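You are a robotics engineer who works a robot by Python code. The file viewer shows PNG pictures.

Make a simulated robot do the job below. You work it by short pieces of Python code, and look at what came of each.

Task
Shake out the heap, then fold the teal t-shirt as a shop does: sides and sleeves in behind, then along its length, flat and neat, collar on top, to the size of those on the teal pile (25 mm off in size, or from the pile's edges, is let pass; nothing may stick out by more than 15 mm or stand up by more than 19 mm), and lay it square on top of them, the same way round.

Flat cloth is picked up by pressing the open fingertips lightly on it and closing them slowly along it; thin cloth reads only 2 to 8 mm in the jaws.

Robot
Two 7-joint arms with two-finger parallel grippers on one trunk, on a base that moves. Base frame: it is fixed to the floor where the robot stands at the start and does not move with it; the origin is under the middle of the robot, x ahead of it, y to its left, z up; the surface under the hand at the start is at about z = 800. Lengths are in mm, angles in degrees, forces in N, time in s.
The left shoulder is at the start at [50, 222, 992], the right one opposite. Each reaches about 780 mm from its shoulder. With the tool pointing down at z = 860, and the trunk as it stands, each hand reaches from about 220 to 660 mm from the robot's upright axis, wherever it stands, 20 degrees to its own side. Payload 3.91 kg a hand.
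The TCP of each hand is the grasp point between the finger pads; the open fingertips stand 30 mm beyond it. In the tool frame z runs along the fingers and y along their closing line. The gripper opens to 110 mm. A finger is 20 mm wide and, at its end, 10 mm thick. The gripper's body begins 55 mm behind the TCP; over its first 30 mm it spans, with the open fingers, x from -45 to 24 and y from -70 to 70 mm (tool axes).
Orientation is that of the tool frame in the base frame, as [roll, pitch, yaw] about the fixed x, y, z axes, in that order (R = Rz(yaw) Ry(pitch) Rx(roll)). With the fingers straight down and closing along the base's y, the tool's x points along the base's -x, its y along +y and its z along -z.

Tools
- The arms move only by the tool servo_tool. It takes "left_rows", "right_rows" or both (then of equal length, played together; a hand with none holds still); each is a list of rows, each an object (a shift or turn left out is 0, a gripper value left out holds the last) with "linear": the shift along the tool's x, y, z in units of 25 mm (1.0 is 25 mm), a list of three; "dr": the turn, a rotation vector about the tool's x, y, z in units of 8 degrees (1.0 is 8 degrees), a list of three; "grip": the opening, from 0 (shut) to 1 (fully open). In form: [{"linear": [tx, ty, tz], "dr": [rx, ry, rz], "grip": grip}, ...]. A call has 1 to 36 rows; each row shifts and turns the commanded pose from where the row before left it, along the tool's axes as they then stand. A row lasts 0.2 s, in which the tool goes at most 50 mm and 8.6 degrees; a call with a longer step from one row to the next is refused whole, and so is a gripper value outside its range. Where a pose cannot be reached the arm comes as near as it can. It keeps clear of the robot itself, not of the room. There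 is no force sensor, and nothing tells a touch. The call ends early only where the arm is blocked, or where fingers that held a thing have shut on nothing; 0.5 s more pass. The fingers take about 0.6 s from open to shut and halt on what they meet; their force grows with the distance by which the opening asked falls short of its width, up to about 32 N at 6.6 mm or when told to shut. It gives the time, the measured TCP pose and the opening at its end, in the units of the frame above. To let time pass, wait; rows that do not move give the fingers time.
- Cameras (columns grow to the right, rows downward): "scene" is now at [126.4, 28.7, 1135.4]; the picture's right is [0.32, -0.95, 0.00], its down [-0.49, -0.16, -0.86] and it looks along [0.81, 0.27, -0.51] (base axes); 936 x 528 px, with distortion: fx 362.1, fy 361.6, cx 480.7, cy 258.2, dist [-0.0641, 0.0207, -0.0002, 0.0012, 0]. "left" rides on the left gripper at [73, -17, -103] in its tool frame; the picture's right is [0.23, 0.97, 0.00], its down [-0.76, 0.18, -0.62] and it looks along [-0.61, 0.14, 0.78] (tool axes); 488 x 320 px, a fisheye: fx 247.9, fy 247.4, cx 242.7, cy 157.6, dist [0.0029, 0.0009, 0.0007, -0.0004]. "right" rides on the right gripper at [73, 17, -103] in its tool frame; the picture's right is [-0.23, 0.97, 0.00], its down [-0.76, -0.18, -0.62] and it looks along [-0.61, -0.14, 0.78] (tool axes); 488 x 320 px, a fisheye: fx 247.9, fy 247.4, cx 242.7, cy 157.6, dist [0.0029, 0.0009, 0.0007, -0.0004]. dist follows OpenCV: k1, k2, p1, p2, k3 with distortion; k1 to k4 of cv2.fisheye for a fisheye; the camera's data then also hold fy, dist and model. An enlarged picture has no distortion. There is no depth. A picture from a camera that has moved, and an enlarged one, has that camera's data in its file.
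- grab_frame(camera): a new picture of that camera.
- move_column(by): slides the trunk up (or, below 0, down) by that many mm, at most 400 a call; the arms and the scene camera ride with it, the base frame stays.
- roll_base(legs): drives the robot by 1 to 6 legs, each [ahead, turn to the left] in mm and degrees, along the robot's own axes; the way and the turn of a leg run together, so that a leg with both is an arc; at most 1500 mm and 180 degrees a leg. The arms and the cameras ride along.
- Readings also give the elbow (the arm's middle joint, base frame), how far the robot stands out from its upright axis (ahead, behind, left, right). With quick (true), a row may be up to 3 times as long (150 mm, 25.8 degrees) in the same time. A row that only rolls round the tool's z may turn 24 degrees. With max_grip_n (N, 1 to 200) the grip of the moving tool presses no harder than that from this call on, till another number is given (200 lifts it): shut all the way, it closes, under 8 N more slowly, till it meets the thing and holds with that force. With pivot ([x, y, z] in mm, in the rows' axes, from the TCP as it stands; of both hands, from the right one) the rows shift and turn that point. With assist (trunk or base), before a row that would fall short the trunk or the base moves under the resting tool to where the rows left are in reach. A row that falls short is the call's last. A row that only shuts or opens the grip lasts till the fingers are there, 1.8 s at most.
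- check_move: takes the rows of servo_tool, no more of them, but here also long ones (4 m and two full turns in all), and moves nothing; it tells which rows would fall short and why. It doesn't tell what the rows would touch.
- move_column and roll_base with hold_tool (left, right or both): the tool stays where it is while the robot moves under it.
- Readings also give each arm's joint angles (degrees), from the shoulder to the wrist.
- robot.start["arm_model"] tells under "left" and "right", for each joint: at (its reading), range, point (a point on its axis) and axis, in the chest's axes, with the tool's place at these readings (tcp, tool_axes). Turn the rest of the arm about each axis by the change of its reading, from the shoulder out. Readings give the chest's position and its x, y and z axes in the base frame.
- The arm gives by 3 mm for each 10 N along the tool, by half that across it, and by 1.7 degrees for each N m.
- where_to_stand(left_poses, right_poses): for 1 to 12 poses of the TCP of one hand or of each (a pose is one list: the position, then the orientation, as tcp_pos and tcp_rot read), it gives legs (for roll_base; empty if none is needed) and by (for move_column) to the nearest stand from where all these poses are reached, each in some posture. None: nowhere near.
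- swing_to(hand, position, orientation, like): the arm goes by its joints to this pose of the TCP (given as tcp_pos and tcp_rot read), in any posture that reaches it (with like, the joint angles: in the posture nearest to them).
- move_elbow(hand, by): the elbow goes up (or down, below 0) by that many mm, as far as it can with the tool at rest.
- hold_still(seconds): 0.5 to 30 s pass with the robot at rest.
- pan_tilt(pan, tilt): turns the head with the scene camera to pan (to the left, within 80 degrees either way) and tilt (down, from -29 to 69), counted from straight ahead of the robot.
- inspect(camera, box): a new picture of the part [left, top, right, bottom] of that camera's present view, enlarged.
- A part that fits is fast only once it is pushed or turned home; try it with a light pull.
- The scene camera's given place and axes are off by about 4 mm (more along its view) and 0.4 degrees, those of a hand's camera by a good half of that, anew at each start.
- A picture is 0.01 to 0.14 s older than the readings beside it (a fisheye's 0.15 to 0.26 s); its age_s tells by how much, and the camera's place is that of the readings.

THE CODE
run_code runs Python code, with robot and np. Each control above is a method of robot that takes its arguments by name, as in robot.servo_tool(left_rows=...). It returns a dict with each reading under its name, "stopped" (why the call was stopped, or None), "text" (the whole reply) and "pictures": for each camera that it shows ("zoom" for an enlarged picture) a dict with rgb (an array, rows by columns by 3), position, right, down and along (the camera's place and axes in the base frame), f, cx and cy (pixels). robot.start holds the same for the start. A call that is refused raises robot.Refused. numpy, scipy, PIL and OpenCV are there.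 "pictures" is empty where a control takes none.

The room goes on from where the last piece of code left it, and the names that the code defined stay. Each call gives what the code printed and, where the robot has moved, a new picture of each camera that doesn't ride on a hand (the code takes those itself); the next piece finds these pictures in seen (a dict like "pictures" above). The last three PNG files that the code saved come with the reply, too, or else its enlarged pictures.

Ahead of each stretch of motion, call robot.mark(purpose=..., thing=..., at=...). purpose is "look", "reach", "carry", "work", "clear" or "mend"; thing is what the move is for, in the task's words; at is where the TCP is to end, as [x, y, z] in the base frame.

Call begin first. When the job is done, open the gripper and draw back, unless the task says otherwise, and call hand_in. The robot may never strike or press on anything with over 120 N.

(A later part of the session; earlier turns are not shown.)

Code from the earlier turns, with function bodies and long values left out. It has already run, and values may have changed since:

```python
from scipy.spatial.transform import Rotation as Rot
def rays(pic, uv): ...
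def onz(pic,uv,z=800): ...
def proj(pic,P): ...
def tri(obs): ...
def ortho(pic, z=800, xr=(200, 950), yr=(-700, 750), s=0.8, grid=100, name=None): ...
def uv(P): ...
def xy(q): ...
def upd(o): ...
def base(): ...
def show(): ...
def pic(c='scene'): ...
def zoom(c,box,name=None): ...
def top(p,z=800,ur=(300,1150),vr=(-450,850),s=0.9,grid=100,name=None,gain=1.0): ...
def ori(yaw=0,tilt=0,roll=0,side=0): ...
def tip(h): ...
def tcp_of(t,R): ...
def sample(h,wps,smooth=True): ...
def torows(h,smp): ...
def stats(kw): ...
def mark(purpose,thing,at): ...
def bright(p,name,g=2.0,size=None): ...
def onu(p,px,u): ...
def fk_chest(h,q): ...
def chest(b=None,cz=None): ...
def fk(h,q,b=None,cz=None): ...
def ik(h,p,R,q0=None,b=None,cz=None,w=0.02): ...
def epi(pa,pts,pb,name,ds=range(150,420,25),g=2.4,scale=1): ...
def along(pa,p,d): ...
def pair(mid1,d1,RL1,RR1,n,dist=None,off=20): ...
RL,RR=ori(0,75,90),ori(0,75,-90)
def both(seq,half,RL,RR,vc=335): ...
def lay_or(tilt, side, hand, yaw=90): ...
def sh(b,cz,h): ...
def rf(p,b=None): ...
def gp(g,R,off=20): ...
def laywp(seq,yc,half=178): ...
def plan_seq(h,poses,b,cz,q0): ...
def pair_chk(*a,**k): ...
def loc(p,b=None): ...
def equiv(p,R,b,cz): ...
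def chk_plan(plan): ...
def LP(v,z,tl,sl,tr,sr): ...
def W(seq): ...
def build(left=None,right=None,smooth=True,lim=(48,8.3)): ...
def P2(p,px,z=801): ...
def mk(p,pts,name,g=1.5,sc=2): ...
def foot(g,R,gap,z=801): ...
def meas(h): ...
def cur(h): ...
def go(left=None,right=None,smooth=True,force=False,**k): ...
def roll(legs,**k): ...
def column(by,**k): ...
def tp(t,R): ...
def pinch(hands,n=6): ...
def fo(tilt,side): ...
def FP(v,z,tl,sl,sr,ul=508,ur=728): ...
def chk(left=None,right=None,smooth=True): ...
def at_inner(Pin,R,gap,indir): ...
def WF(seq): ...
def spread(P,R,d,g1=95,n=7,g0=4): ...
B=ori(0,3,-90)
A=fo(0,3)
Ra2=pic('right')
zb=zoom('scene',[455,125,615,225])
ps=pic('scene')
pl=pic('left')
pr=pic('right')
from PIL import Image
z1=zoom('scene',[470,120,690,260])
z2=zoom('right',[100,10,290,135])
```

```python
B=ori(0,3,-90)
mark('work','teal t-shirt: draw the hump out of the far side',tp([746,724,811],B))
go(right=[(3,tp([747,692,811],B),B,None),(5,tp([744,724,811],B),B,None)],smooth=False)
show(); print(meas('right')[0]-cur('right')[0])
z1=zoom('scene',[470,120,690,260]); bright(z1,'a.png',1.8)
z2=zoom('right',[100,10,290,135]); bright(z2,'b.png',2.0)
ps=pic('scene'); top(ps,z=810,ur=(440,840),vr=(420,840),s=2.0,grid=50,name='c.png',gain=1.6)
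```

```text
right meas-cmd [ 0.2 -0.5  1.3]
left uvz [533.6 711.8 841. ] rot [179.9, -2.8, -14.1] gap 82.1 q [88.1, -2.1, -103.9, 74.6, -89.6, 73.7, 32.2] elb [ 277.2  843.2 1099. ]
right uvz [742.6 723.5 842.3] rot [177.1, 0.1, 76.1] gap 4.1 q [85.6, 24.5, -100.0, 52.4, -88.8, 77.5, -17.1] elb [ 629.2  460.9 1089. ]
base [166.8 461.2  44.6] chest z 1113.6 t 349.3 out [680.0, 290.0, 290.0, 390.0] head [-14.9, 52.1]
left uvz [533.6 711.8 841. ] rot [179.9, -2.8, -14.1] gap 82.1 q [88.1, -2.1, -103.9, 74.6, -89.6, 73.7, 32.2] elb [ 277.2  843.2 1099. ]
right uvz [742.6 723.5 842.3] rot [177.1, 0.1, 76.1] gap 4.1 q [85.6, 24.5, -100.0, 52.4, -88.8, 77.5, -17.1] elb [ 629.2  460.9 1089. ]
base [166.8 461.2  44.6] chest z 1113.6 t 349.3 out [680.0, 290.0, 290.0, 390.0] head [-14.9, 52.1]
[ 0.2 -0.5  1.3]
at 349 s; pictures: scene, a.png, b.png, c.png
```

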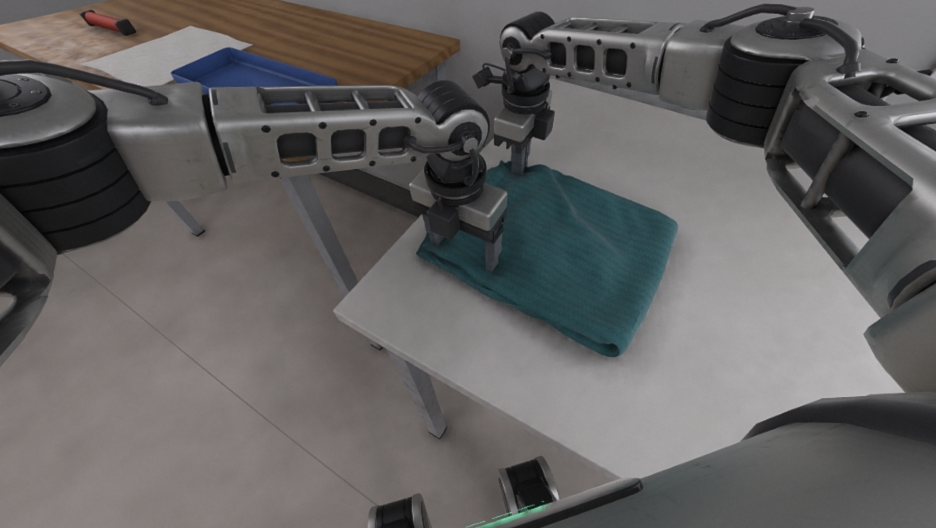

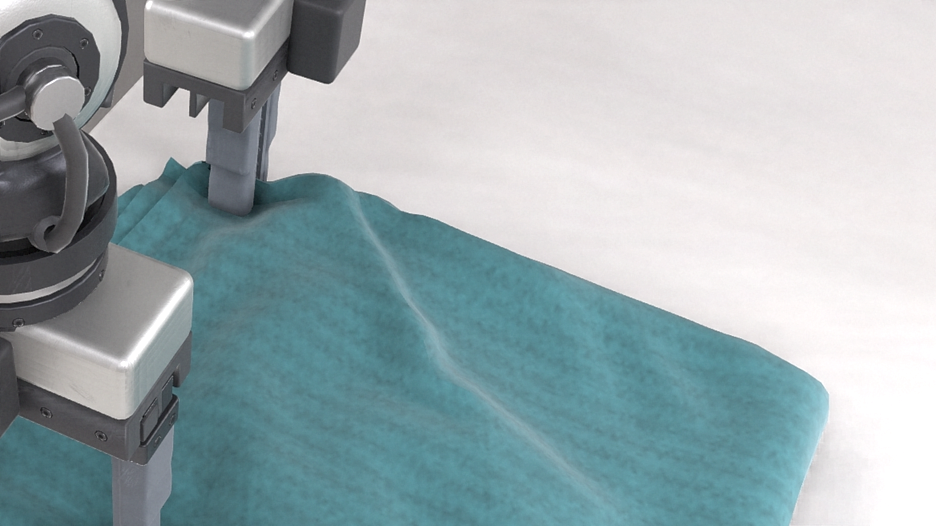

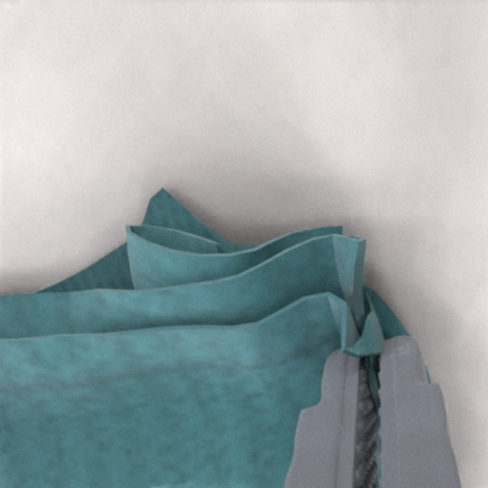

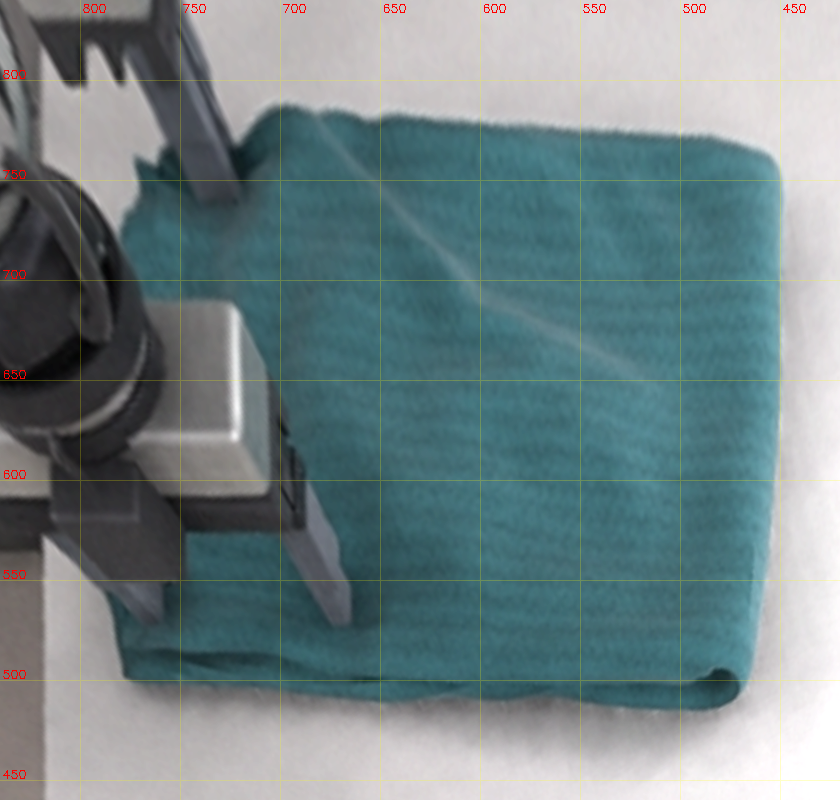

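```python
w=spread(np.array([744,724,811.]),B,np.array([1.,0,0]),g1=60,n=4)
for x in w: print(x[0],np.round(x[1],1),x[3])
print(B.round(2))
print(at_inner(np.array([744,724,811.]),B,60,np.array([-1.,0,0])))
import dis
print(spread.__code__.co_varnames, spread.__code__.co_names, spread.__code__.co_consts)
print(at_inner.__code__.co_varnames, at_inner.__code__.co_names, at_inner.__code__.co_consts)
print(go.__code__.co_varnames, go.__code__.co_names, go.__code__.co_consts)
pr=pic('right')
for px in [(100+163/488*190,10+(188)/488*190-32.5)]:
    pass
print(z2.keys())
for nm,px,zz in [('necktip',(163,188),803),('flap',(128,226),815),('hemcorner',(365,238),822),('hemfront',(330,293),822),('coll',(365,286),803),('coll2',(410,335),803)]:
    print(nm,P2(z2,px,zz))
```

```text
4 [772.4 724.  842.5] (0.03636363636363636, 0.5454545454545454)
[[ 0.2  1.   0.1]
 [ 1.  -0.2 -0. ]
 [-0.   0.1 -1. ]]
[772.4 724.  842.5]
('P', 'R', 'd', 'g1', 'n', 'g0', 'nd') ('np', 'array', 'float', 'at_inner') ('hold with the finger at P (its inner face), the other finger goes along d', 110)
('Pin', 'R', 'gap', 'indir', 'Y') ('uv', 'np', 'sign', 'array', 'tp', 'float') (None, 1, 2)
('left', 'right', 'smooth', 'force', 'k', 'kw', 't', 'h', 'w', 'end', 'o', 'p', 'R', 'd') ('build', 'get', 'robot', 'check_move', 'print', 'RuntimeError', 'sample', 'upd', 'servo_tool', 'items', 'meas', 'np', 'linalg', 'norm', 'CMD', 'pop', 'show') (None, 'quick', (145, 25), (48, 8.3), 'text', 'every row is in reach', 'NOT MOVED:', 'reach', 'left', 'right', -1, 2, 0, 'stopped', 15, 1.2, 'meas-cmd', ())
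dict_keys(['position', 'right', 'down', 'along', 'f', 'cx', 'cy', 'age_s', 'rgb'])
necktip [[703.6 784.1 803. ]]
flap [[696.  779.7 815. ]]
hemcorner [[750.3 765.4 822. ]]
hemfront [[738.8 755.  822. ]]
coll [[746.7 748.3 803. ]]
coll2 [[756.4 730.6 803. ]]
at 349 s; pictures: none, as the robot has not moved
```

```python
mark('work','teal t-shirt: lift the hem corner to set it back',tp([742,719,842],B))
go(right=[(4,tp([742,719,842],B),B,None)])
z1=zoom('scene',[470,120,690,260]); bright(z1,'a.png',1.8)
z3=zoom('right',[100,0,300,140]); bright(z3,'b.png',2.0)
pr=pic('right'); bright(pr,'c.png',1.8,(976,640))
```

```text
right meas-cmd [-0.4 -0.1 -0.1]
left uvz [533.7 711.9 840.9] rot [179.9, -2.8, -14.1] gap 82.1 q [88.1, -2.1, -103.9, 74.6, -89.5, 73.8, 32.2] elb [ 277.2  843.2 1099. ]
right uvz [740.1 718.9 871.9] rot [177.1, 0.0, 76.2] gap 4.1 q [88.7, 26.9, -99.3, 56.9, -88.3, 80.4, -15.4] elb [ 635.  450. 1104.]
base [166.8 461.2  44.6] chest z 1113.6 t 350.6 out [670.0, 290.0, 290.0, 400.0] head [-14.9, 52.1]
at 351 s; pictures: scene, a.png, b.png, c.png
```

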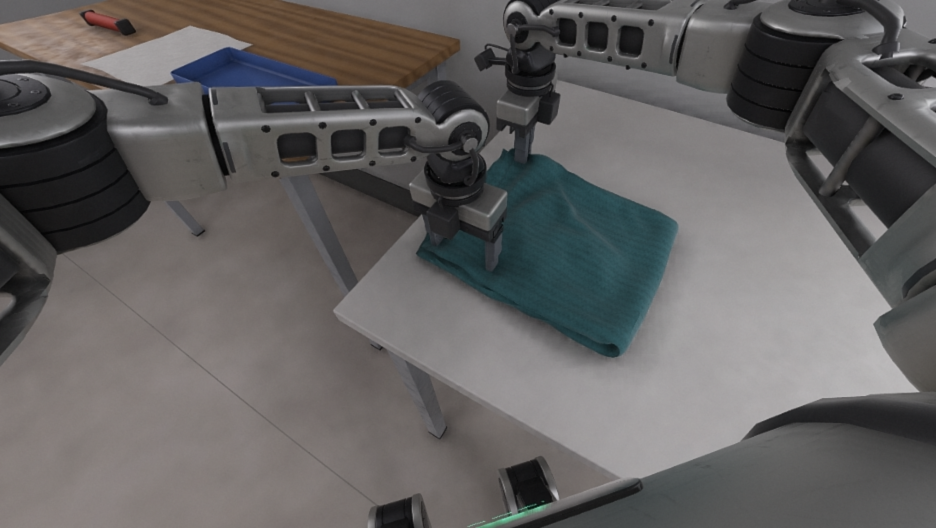

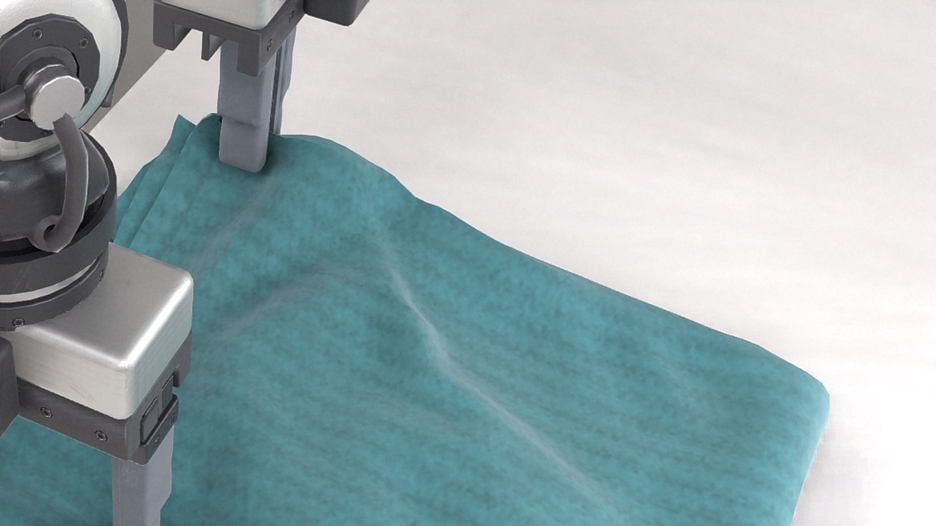

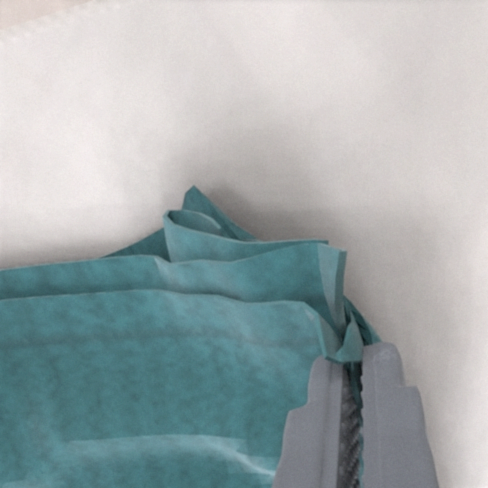

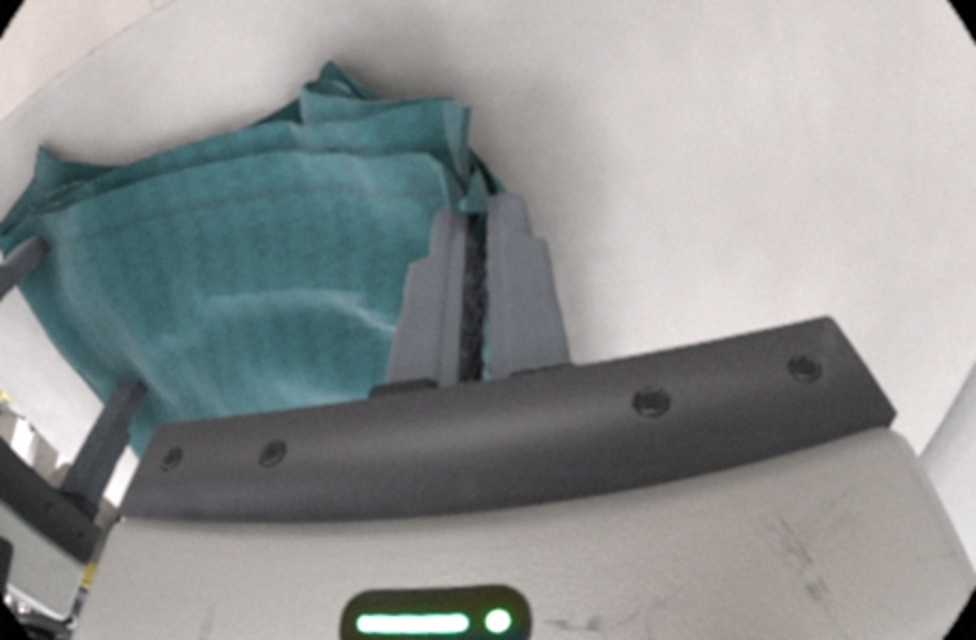

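```python
mark('work','teal t-shirt: set the corner down and flatten it',tp([775,724,811],B))
Pin=np.array([742.,724,810.5])
go(right=[(3,at_inner(Pin,B,4,np.array([-1.,0,0])),B,None)]+spread(Pin,B,np.array([1.,0,0]),g1=62,n=5),smooth=False)
z1=zoom('scene',[470,120,690,260]); bright(z1,'a.png',1.8)
z3=zoom('right',[80,0,320,160]); bright(z3,'b.png',2.0)
pr=pic('right'); bright(pr,'c.png',1.8,(976,640))
```

```text
right meas-cmd [ 0.8  0.  -0.2]
left uvz [533.6 711.8 840.9] rot [179.9, -2.8, -14.1] gap 82.1 q [88.1, -2.1, -103.9, 74.6, -89.5, 73.8, 32.2] elb [ 277.2  843.2 1099. ]
right uvz [772.2 724.  841.9] rot [177.3, 0.1, 75.6] gap 62.1 q [84.5, 20.4, -98.6, 39.3, -87.6, 78.2, -25.6] elb [ 619.3  480.1 1083. ]
base [166.8 461.2  44.6] chest z 1113.6 t 353.4 out [700.0, 290.0, 290.0, 370.0] head [-14.9, 52.1]
at 354 s; pictures: scene, a.png, b.png, c.png
```

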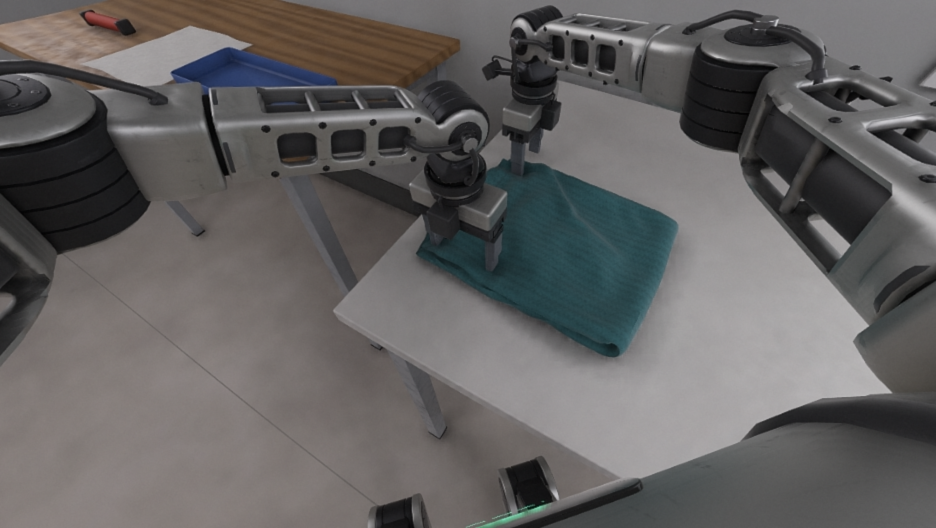

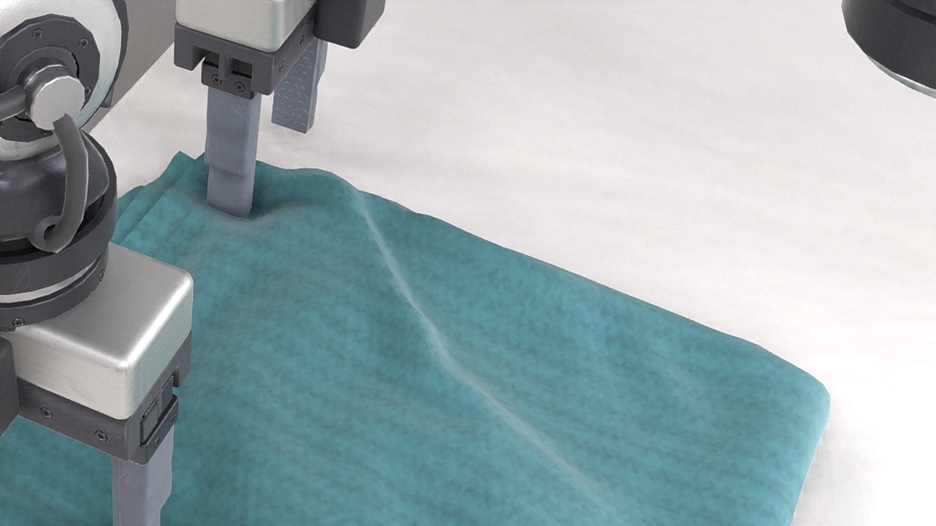

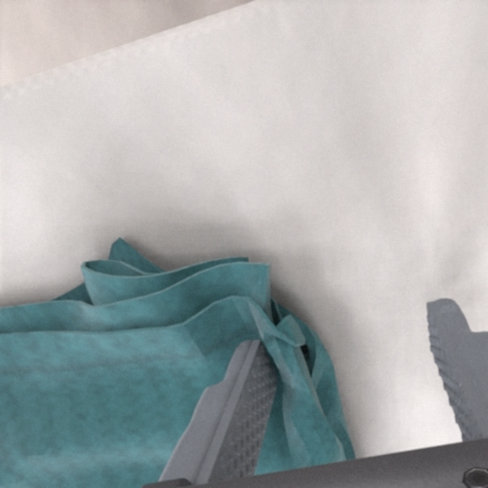

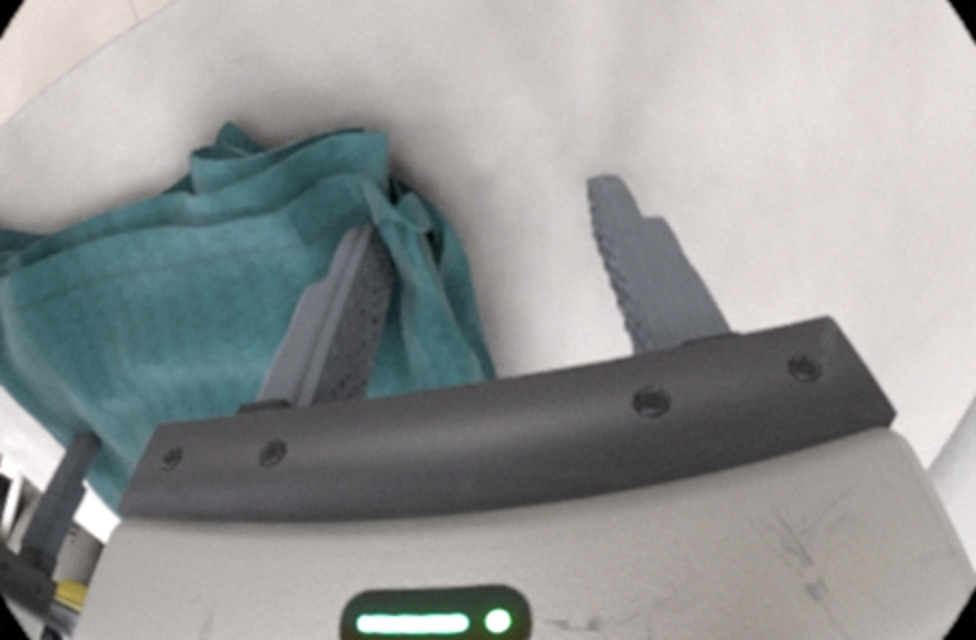

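```python
am=robot.start['arm_model']
for h in ['left','right']:
    j=am[h]['joints'] if isinstance(am[h],dict) and 'joints' in am[h] else am[h]
    try: print(h,[x['range'] for x in j])
    except Exception as e: print(h,am[h])
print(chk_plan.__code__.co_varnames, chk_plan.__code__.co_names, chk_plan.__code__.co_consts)
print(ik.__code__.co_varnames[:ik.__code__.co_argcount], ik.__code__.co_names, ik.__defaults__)
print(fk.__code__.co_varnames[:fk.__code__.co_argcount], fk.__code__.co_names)
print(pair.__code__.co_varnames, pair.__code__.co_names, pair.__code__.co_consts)
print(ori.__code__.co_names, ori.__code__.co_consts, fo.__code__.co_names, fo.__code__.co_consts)
print(np.round(np.array([uv(c) for c in fo(5,6).T]),2))
print(np.round(np.array([uv(c) for c in ori(0,30,90).T]),2))
print(np.round(np.array([uv(c) for c in ori(0,30,-90).T]),2))
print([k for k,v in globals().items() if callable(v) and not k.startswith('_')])
```

```text
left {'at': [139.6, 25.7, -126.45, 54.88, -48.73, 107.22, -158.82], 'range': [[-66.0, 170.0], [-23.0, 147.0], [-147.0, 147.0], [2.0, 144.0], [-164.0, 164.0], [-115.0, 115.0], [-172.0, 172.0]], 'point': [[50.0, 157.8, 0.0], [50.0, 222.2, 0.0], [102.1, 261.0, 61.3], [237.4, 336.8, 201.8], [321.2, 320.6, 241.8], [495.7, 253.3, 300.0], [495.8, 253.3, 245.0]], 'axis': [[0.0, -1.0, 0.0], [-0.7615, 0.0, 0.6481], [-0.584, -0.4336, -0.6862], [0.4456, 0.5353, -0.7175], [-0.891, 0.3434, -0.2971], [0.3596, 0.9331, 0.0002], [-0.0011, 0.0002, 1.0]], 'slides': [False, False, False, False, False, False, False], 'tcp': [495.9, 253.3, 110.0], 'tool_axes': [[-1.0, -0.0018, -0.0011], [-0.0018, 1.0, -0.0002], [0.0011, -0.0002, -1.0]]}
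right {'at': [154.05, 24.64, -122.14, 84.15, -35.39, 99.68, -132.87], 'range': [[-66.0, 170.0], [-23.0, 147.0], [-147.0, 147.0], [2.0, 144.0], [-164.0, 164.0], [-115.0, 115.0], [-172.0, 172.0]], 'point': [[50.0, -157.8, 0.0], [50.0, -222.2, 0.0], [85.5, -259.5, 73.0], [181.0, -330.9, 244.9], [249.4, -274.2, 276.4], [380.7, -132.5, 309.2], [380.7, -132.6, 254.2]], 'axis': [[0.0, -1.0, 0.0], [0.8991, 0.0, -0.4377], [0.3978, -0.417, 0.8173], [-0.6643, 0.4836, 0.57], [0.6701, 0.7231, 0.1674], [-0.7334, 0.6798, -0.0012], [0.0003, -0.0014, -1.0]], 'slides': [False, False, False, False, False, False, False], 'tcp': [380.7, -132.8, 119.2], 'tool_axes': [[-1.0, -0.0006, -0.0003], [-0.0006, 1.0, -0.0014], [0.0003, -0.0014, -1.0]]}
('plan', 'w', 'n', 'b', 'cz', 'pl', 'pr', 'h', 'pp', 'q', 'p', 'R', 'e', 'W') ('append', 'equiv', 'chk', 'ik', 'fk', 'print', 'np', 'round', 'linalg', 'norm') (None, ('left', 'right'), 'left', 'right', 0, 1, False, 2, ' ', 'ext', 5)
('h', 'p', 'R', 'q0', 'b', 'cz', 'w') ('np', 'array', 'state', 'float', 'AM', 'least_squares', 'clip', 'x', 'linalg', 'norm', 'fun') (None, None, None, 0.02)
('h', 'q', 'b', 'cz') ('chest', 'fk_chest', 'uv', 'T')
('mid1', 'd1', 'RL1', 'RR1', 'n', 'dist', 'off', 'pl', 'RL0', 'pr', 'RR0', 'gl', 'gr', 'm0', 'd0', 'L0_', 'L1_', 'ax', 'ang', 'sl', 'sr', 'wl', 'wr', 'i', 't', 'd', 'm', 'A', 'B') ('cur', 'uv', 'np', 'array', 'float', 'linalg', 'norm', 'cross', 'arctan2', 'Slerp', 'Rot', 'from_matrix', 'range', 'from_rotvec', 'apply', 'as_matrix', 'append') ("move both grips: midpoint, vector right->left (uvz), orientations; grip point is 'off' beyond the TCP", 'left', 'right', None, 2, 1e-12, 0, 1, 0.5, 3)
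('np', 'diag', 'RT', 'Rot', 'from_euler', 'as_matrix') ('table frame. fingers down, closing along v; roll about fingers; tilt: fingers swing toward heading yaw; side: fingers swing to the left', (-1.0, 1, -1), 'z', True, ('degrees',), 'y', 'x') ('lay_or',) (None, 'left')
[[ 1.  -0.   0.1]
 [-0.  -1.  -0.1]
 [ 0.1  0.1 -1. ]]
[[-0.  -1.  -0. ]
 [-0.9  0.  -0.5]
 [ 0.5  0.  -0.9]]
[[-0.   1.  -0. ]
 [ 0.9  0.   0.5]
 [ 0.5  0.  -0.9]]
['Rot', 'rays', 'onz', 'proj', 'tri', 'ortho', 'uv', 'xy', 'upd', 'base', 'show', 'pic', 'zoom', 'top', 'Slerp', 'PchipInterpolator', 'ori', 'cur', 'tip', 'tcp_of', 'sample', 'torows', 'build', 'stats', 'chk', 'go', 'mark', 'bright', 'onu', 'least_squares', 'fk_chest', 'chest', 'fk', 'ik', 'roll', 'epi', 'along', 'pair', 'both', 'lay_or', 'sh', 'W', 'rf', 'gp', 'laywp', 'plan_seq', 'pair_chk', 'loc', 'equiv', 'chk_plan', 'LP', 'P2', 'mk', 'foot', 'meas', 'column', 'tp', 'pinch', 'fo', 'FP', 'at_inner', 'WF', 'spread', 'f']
at 354 s; pictures: none, as the robot has not moved
```

```python
def rotz(a): return Rot.from_euler('z',a,degrees=True).as_matrix()
b0=(166.8,461.2,44.6)
R0=fo(5,3)
def two(mid,yaw,tilt,half=105):
    R=ori(yaw,tilt,90); d=np.array([-np.sin(np.radians(yaw)),np.cos(np.radians(yaw)),0])*half
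    m=np.array(mid,float)
    return (tp(m+d,R),R),(tp(m-d,R),R)
print(np.round(np.array([uv(c) for c in ori(90,5,90).T]),2))
def fwd(b,x,z): return [b[0]+x*np.cos(np.radians(b[2])),b[1]+x*np.sin(np.radians(b[2])),z]
bp=(185,-262,4)
plan=[(6,b0,1114,(tp([518,770,860],R0),R0),(tp([728,755,860],R0),R0)),
(3,b0,1114,(tp([518,775,808],R0),R0),(tp([728,760,808],R0),R0)),
(3,b0,1114,(tp([518,740,808],R0),R0),(tp([728,724,808],R0),R0)),
(8,b0,1114,*two([623,690,950],88,5)),
(8,b0,1114,*two([610,600,1090],86,5)),
(3,b0,1238,*two([610,600,1214],86,5)),
(8,b0,1238,*two(fwd(b0,470,1214),44.6,30)),
(3,bp,1238,*two(fwd(bp,470,1214),4,30)),
(6,bp,1238,*two([862,-217,1190],4,45)),
(6,bp,1238,*two([760,-224,1120],4,45)),
(6,bp,1238,*two([660,-231,990],4,45)),
(6,bp,1238,*two([590,-236,875],4,45)),
]
try:
    chk_plan(plan)
except Exception as e:
    import traceback; traceback.print_exc()
```

```text
[[ 1.  -0.  -0. ]
 [-0.  -1.  -0.1]
 [ 0.   0.1 -1. ]]
Traceback (most recent call last):
  File "code106", line 26, in <module>
    chk_plan(plan)
    ~~~~~~~~^^^^^^
  File "code41", line 11, in chk_plan
    chk(w['left'],w['right'],False)
    ~~~^^^^^^^^^^^^^^^^^^^^^^^^^^^^
  File "code80", line 3, in chk
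    kw=build(left,right,smooth,(500,90));print(robot.check_move(**kw)['text'])
                                               ~~~~~~~~~~~~~~~~^^^^^^
  File "solution.py", line 22, in answered
Refused: the rows must be a list of 1 to 36 entries
at 354 s; pictures: none, as the robot has not moved
```

```python
plan2=[(2,)+p[1:] for p in plan]
chk_plan(plan2)
```

```text
right hand would fall short: row 23, 24 (row 23: joint 5, 7 at its end (1 is at the shoulder); short by 29.0 mm and 0.0 degrees; another posture of the arm reaches the last pose; with assist the robot looks for a place from which the rows are in reach)
  left [  95.    6. -103.   81.  -89.   78.   30.] 0.0 ext 471
  left [  90.    5. -107.   78.  -93.   73.   30.] 0.0 ext 479
  left [  90.    2. -107.   80.  -93.   74.   35.] 0.0 ext 473
  left [103.  -3. -95.  80. -80.  90.  35.] 0.0 ext 475
  left [118. -13. -82.  70. -68. 103.  38.] 0.0 ext 502
  left [118. -13. -82.  70. -68. 103.  38.] 0.0 ext 502
  left [116.  35. -88. 109. -93.  91. -16.] 0.0 ext 371
  left [116.  35. -88. 109. -93.  91. -16.] 0.0 ext 371
  left [ 107.   21.  -96.   71. -111.   67.  -34.] 0.0 ext 499
  left [ 103.   33.  -99.  104. -124.   73.  -11.] 0.0 ext 391
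  left [  88.   36. -108.  124. -148.   80.   11.] 0.0 ext 310
  left [  93.   13. -144.  124. -161.   77.   52.] 0.1 ext 312
  right [ 90.  24. -98.  56. -87.  78.  77.] 0.0 ext 536
  right [ 85.  21. -99.  51. -89.  73.  75.] 0.0 ext 546
  right [  85.   30. -100.   63.  -90.   72.   79.] 0.0 ext 520
  right [ 99.  38. -95.  72. -82.  88.  80.] 0.0 ext 497
  right [115.  50. -90.  82. -76. 106.  83.] 0.0 ext 469
  right [115.  50. -90.  82. -76. 106.  83.] 0.0 ext 469
  right [115.  35. -86. 109. -94.  92. 164.] 0.0 ext 371
  right [115.  35. -86. 109. -94.  92. 164.] 0.0 ext 371
  right [ 106.   22.  -95.   72. -112.   67.  146.] 0.0 ext 498
  right [ 102.   34.  -98.  105. -124.   73.  168.] 0.0 ext 390
  right [  59.   38.  -77.  125. -158.   90.  169.] 0.0 ext 308
  right [  47.   40.  -82.  123. -161.   83.  169.] 39.2 ext 314
at 354 s; pictures: scene
```

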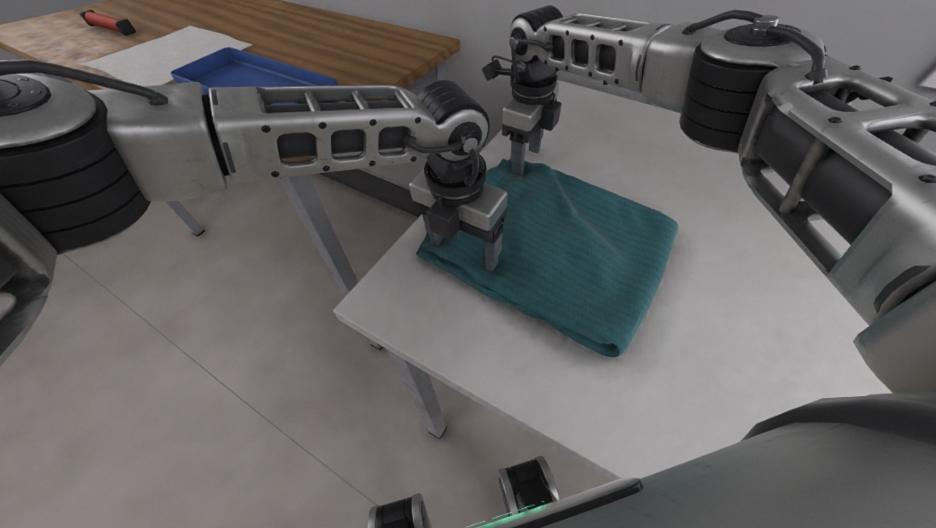

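```python
def tryplan(bp,cz,tl,cy=44.6,ct=25):
    print('---',bp,cz,tl)
    dy=4-bp[2]
    plan=[(2,b0,1114,(tp([518,770,860],R0),R0),(tp([728,755,860],R0),R0)),
    (2,b0,1114,*two([610,600,1090],86,5)),
    (4,b0,1238,*two(fwd(b0,490,1214),44.6+dy,ct)),
    (3,bp,1238,*two([862,-217,1190],4,tl[0])),
    (3,bp,cz,*two([760,-224,1120],4,tl[1])),
    (3,bp,cz,*two([660,-231,990],4,tl[2])),
    (3,bp,cz,*two([590,-236,875],4,tl[3]))]
    chk_plan(plan)
tryplan((150,-262,4),1238,(45,40,30,20))
tryplan((150,-130,-11),1238,(45,40,35,30))
tryplan((150,-130,-11),1160,(45,45,45,45))
```

```text
--- (150, -262, 4) 1238 (45, 40, 30, 20)
every row is in reach
  left [  95.    6. -103.   81.  -89.   78.   30.] 0.0 ext 471
  left [119. -13. -83.  70. -67. 102.  38.] 0.0 ext 502
  left [116.  32. -89. 100. -89.  92. -22.] 0.0 ext 406
  left [ 105.   15.  -97.   57. -108.   63.  -41.] 0.0 ext 533
  left [ 105.   28. -101.   91. -114.   69.  -20.] 0.0 ext 440
  left [  95.   32. -107.  108. -122.   70.   -5.] 0.0 ext 376
  left [  83.   31. -113.  109. -127.   66.    1.] 0.0 ext 373
  right [ 90.  24. -98.  56. -87.  78.  77.] 0.0 ext 536
  right [115.  50. -89.  82. -76. 106.  83.] 0.0 ext 469
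  right [115.  32. -88. 100. -90.  92. 158.] 0.0 ext 406
  right [ 105.   16.  -96.   58. -109.   63.  138.] 0.0 ext 531
  right [ 104.   29. -100.   91. -115.   69.  159.] 0.0 ext 438
  right [  85.   36.  -95.  109. -126.   77.  169.] 0.0 ext 373
  right [  64.   36.  -91.  110. -135.   78.  169.] 0.0 ext 370
--- (150, -130, -11) 1238 (45, 40, 35, 30)
every row is in reach
  left [  95.    6. -103.   81.  -89.   78.   30.] 0.0 ext 471
  left [119. -13. -83.  70. -67. 102.  38.] 0.0 ext 502
  left [118.  29. -90. 103. -88.  97.  -2.] 0.0 ext 395
  left [ 109.   19. -102.   66. -112.   71.  -23.] 0.0 ext 512
  left [ 108.   27. -105.   94. -115.   78.   -3.] 0.0 ext 427
  left [  96.   26. -111.  111. -126.   80.   18.] 0.0 ext 363
  left [  82.   21. -117.  112. -138.   79.   31.] 0.0 ext 361
  right [ 90.  24. -98.  56. -87.  78.  77.] 0.0 ext 536
  right [115.  50. -89.  82. -76. 106.  83.] 0.0 ext 469
  right [113.  33. -87.  94. -88.  87. 138.] 0.0 ext 427
  right [102.   5. -91.  37. -98.  56. 111.] 0.0 ext 568
  right [ 100.   26.  -96.   81. -109.   60.  137.] 0.0 ext 473
  right [  89.   37. -102.  104. -126.   59.  154.] 0.0 ext 391
  right [  76.   40. -108.  109. -141.   56.  163.] 0.0 ext 373
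--- (150, -130, -11) 1160 (45, 45, 45, 45)
every row is in reach
  left [  95.    6. -103.   81.  -89.   78.   30.] 0.0 ext 471
  left [119. -13. -83.  70. -67. 102.  38.] 0.0 ext 502
  left [118.  29. -90. 103. -88.  97.  -2.] 0.0 ext 395
  left [ 109.   19. -102.   66. -112.   71.  -23.] 0.0 ext 512
  left [ 115.   27. -102.   94. -112.   82.   -6.] 0.0 ext 429
  left [ 105.   26. -108.  118. -127.   88.   21.] 0.0 ext 335
  left [  90.   18. -118.  123. -143.   94.   40.] 0.0 ext 316
  right [ 90.  24. -98.  56. -87.  78.  77.] 0.0 ext 536
  right [115.  50. -89.  82. -76. 106.  83.] 0.0 ext 469
  right [113.  33. -87.  94. -88.  87. 138.] 0.0 ext 427
  right [102.   5. -91.  37. -98.  56. 111.] 0.0 ext 568
  right [ 106.   27.  -93.   81. -107.   63.  136.] 0.0 ext 470
  right [  94.   42.  -98.  113. -131.   62.  158.] 0.0 ext 356
  right [  74.   49. -100.  123. -157.   63.  169.] 0.0 ext 313
at 354 s; pictures: scene
```

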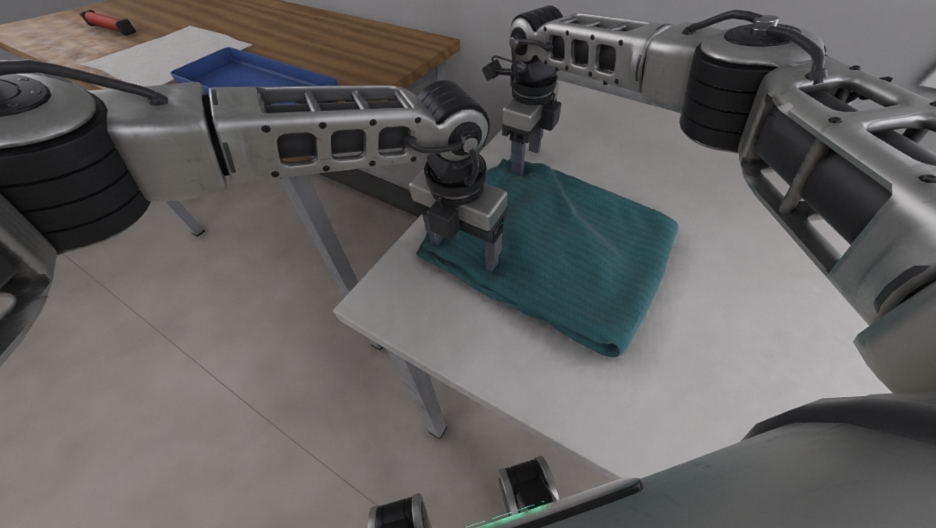

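```python
R0=ori(86,4,90)
mark('reach','teal t-shirt: both shoulder corners',tp([730,758,862],R0))
Bm=ori(-25,3,-90)
print(np.round(np.array([uv(c) for c in Bm.T]),2))
go(left=[(3,tp([533,716,845],cur('left')[1]),None,None),(10,tp([520,770,862],R0),R0,72/110)],
   right=[(3,tp([770,726,848],B),B,None),(10,tp([730,758,862],R0),R0,72/110)])
pl=pic('left'); pr=pic('right')
bright(pl,'a.png',1.6,(976,640)); bright(pr,'b.png',1.8,(976,640))
ps=pic('scene'); top(ps,z=810,ur=(440,840),vr=(420,840),s=2.0,grid=50,name='c.png',gain=1.6)
```

```text
[[ 0.4  0.9 -0. ]
 [ 0.9 -0.4  0.1]
 [ 0.1 -0.  -1. ]]
left meas-cmd [ 0.3 -0.1  0.3]
right meas-cmd [-0.8  0.1 -0.2]
left uvz [520.2 767.9 892.2] rot [-176.2, 0.0, -17.8] gap 72.1 q [94.7, 3.5, -102.8, 76.1, -85.9, 80.5, 23.5] elb [ 257.4  865.  1134. ]
right uvz [729.1 756.  891.7] rot [-176.0, 0.0, -17.8] gap 72.1 q [90.9, 21.5, -100.5, 49.9, -81.8, 78.8, 76.2] elb [ 623.4  475.9 1115. ]
base [166.8 461.2  44.6] chest z 1114.2 t 359.2 out [660.0, 290.0, 290.0, 380.0] head [-14.9, 52.1]
at 359 s; pictures: scene, a.png, b.png, c.png
```

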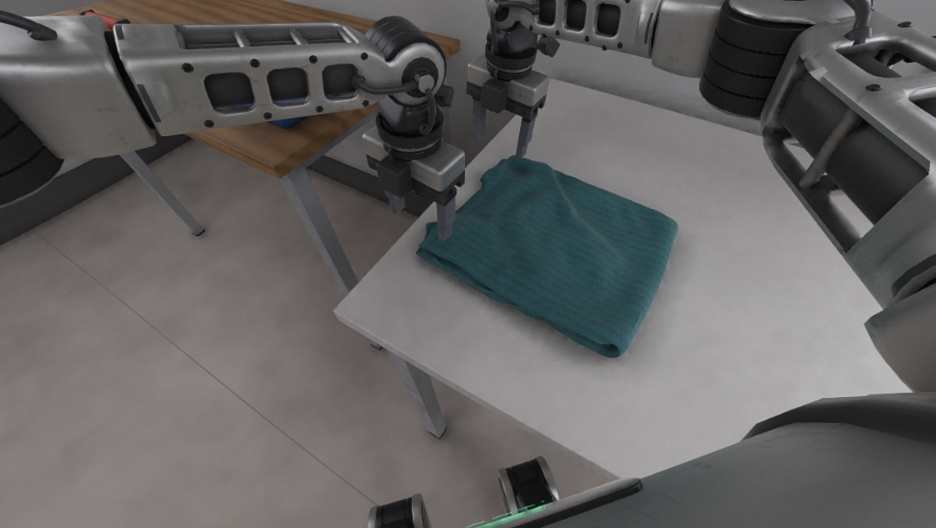

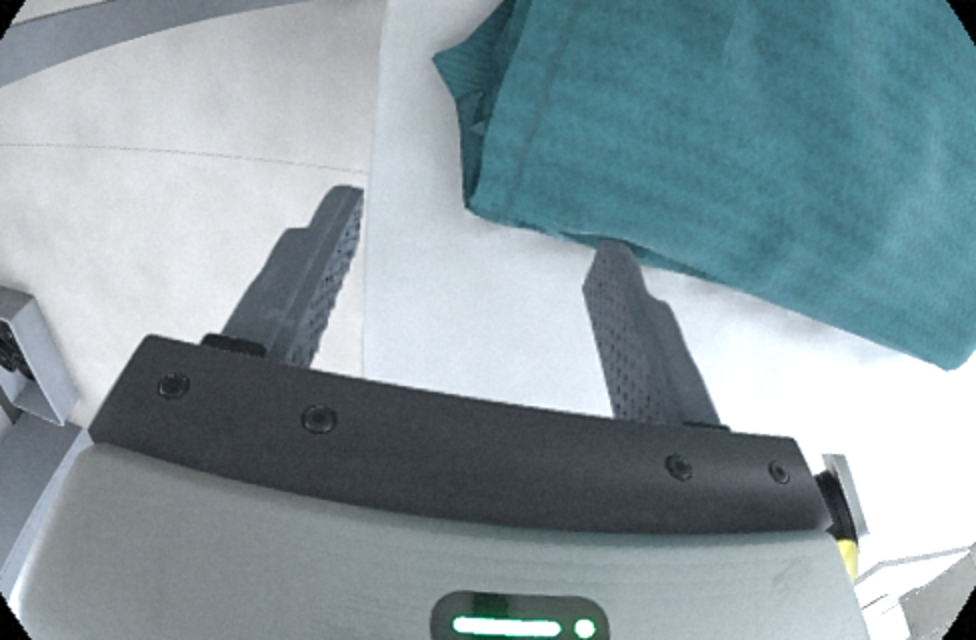

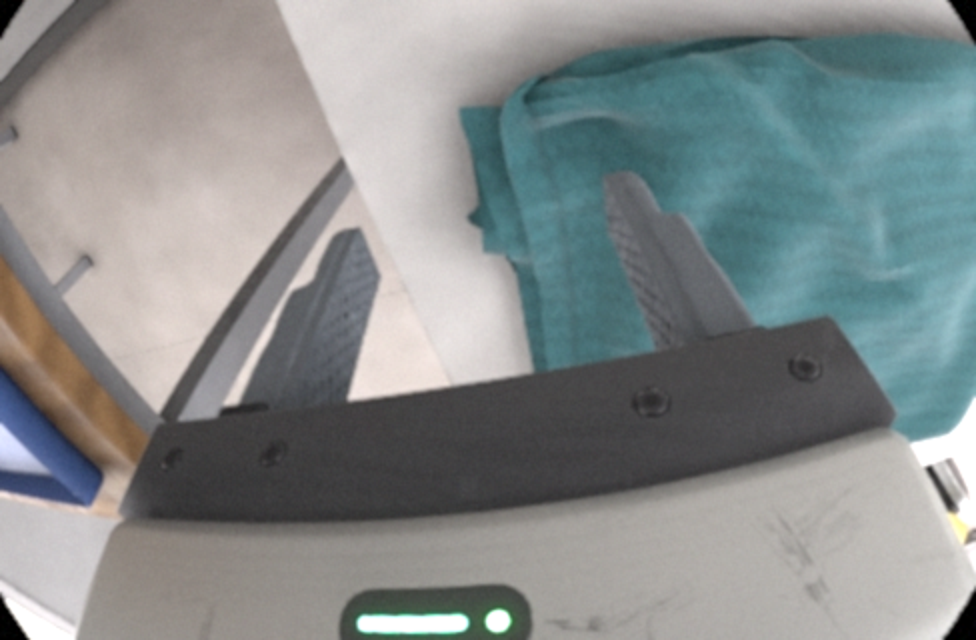

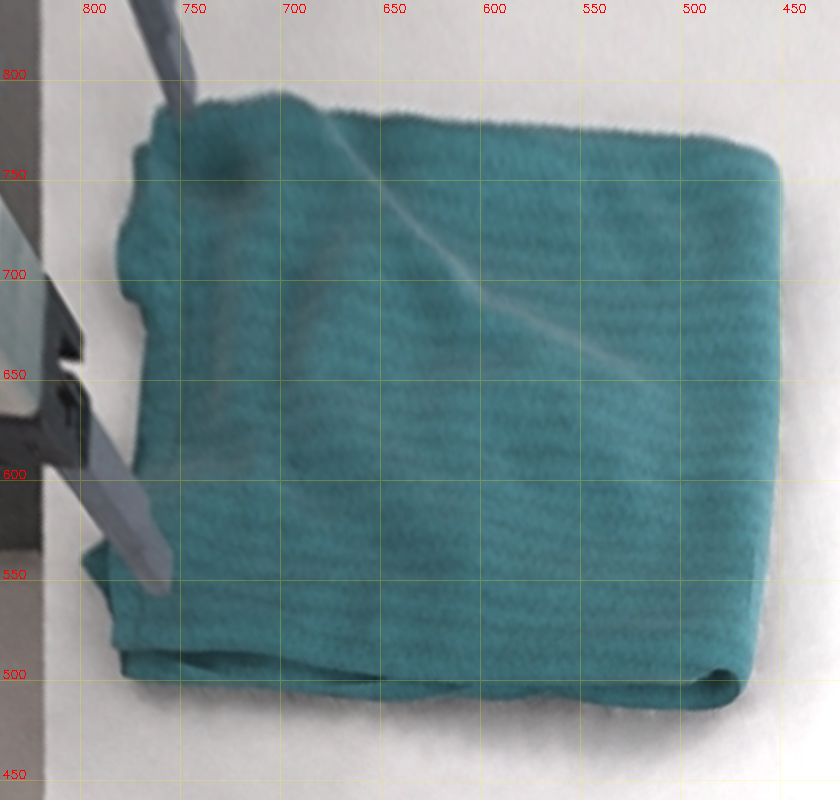

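```python
zr=zoom('right',[215,0,345,140]); bright(zr,'a.png',2.0,(976,976))
zl=zoom('left',[200,0,340,140]); bright(zl,'b.png',1.6,(976,976))
top(pr,z=812,ur=(620,800),vr=(640,820),s=4.5,grid=20,name='c.png',gain=1.9)
```

```text
at 359 s; pictures: a.png, b.png, c.png
```

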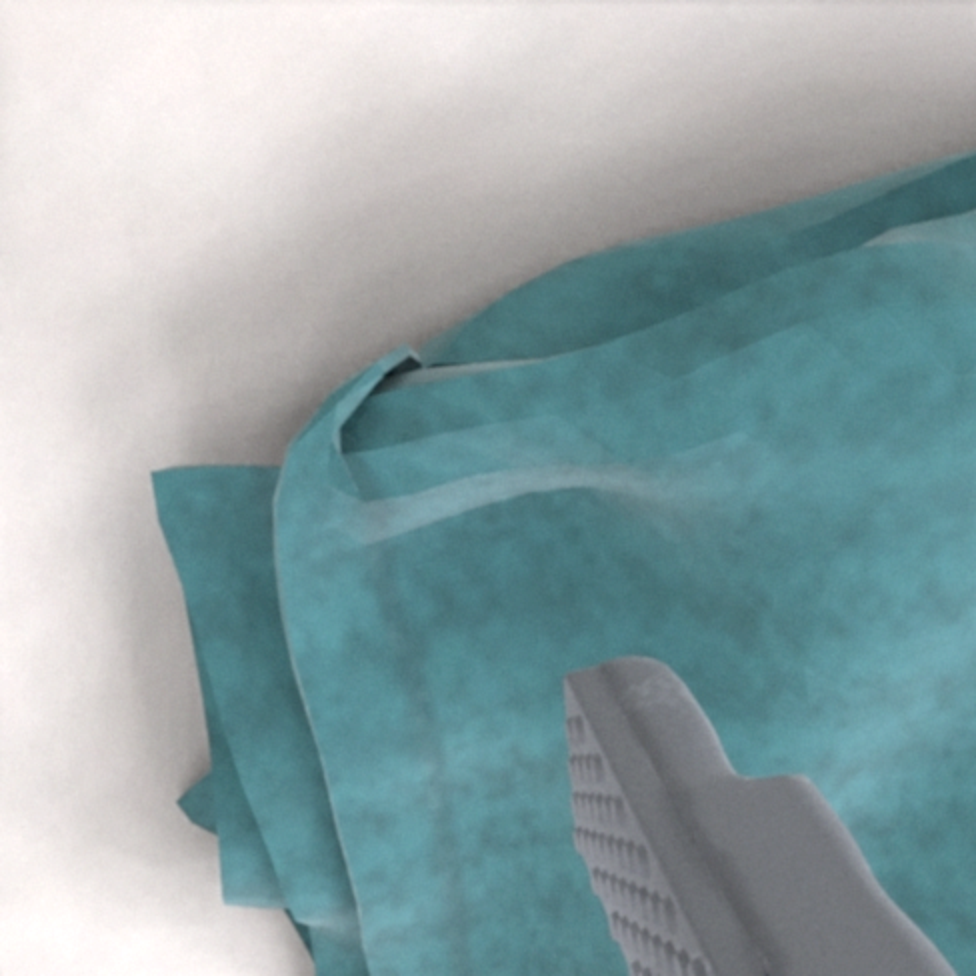

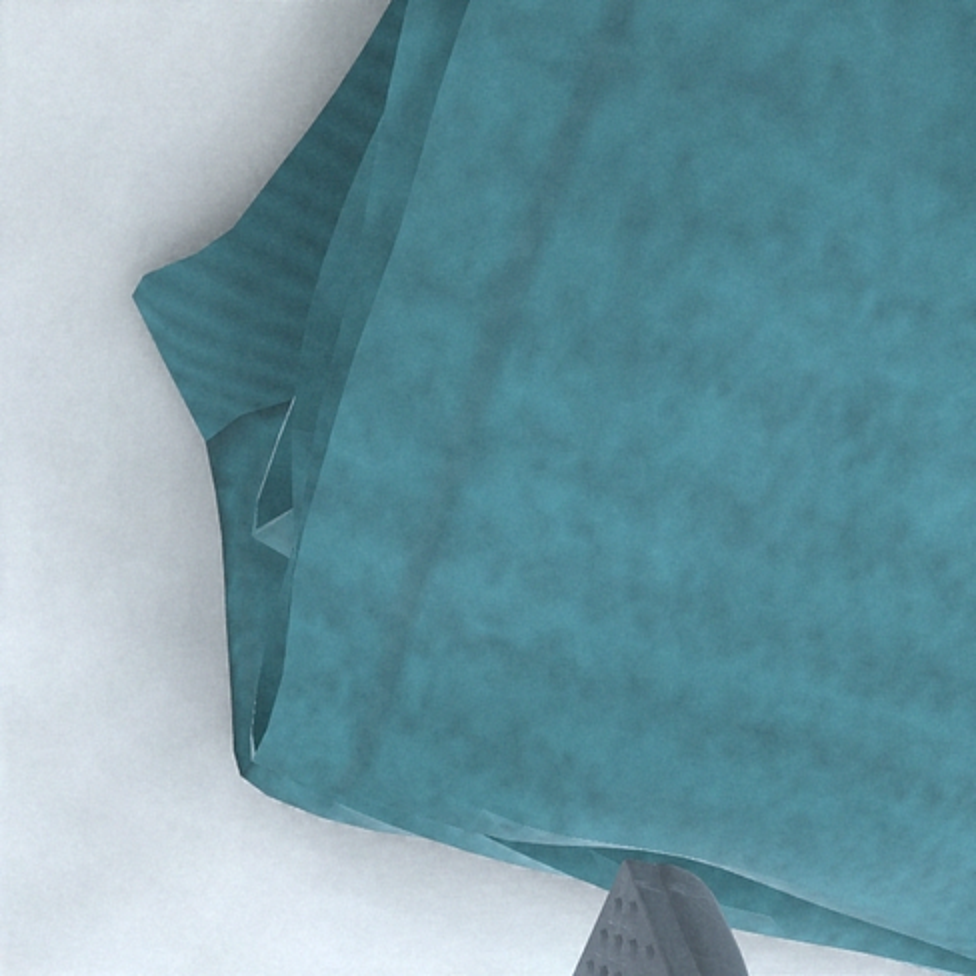

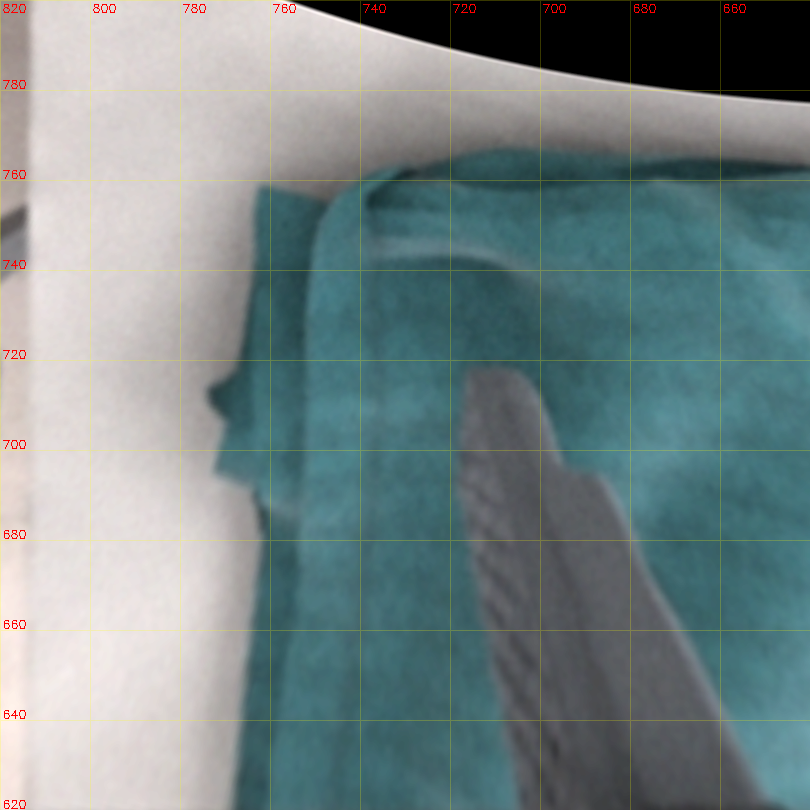

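```python
s=zl['rgb'].shape[0]/976
for nm,px,zz in [('necktip',(135,293),803),('sh1',(207,440),804),('sh2',(228,620),804),('corner',(240,773),806),('hemfront',(290,600),815),('hemfrontc',(255,765),813),('edge',(450,845),806)]:
    print(nm,P2(zl,(px[0]*s,px[1]*s),zz))
s=zr['rgb'].shape[0]/976
for nm,px,zz in [('necktip',(178,802),804),('hemback',(152,471),815),('flap',(225,903),815),('front',(275,520),822),('frontc',(410,350),818),('coll',(430,355),808),('coll2',(580,258),808),('coll3',(900,175),805)]:
    print(nm,P2(zr,(px[0]*s,px[1]*s),zz))
print('tri hemback',uv(tri([(zr,(152*s,471*s)),(z3,(270,265))])))
print('tri necktip',uv(tri([(zr,(178*s,802*s)),(z3,(120,238))])))
print('tri flap',uv(tri([(zr,(225*s,903*s)),(z3,(82,263))])))
RL=ori(88,-10,90,0); RR=ori(86,-10,90,-8)
print(np.round(np.array([uv(c) for c in RR.T]),2))
for g in [(745,757,811),(745,728,805)]:
    print(ik('right',tp(g,RR),RR))
```

```text
necktip [[561.8 800.4 803. ]]
sh1 [[546.7 789.3 804. ]]
sh2 [[523.7 783.4 804. ]]
corner [[501.8 778.4 806. ]]
hemfront [[531.9 775.1 815. ]]
hemfrontc [[506.9 776.3 813. ]]
edge [[496.2 744.8 806. ]]
necktip [[708.7 775.8 804. ]]
hemback [[758.9 761.5 815. ]]
flap [[695.5 771.3 815. ]]
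front [[750.9 747.3 822. ]]
frontc [[763.9 727.5 818. ]]
coll [[760.7 725.4 808. ]]
coll2 [[765.9 706.5 808. ]]
coll3 [[763.3 670.6 805. ]]
Traceback (most recent call last):
  File "code111", line 8, in <module>
    print('tri hemback',uv(tri([(zr,(152*s,471*s)),(z3,(270,265))])))
                        ~~^^^^^^^^^^^^^^^^^^^^^^^^^^^^^^^^^^^^^^^^^^
  File "code5", line 6, in uv
    P=np.array(P,float);return np.stack([P@U,P@V,P[...,2]],-1)
ValueError: setting an array element with a sequence. The requested array has an inhomogeneous shape after 1 dimensions. The detected shape was (2,) + inhomogeneous part.
at 359 s; pictures: none, as the robot has not moved
```

```python
def T3(obs):
    r=tri(obs); return np.round(uv(r[0]),1), np.round(r[1],1)
print('tri hemback',T3([(zr,(152*s,471*s)),(z3,(270,265))]))
print('tri necktip',T3([(zr,(178*s,802*s)),(z3,(120,238))]))
print('tri flap',T3([(zr,(225*s,903*s)),(z3,(82,263))]))
print('tri frontc',T3([(zr,(410*s,350*s)),(z3,(303,343))]))
RL=ori(88,-10,90,0); RR=ori(86,-10,90,-8)
print(np.round(np.array([uv(c) for c in RR.T]),2))
for g in [(745,757,811),(745,728,805)]:
    print(ik('right',tp(g,RR),RR))
```

```text
tri hemback (array([756.8, 762.3, 811.1]), array([1.2, 1.2]))
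tri necktip (array([700.7, 779.9, 789.4]), array([0.9, 0.9]))
tri flap (array([684.2, 776.3, 795.4]), array([0., 0.]))
tri frontc (array([758.7, 727.6, 804.8]), array([2.5, 2.5]))
[[ 1.  -0.   0.1]
 [-0.1 -1.   0.2]
 [ 0.1 -0.2 -1. ]]
(array([  82.4,   -3.3, -106.4,    8.4,  -87.3,   84.7,   61. ]), 1.3729970538860734)
(array([  86. ,   12. , -108. ,   37.3,  -87.9,   82.9,   74.2]), 0.008645983453990898)
at 359 s; pictures: none, as the robot has not moved
```

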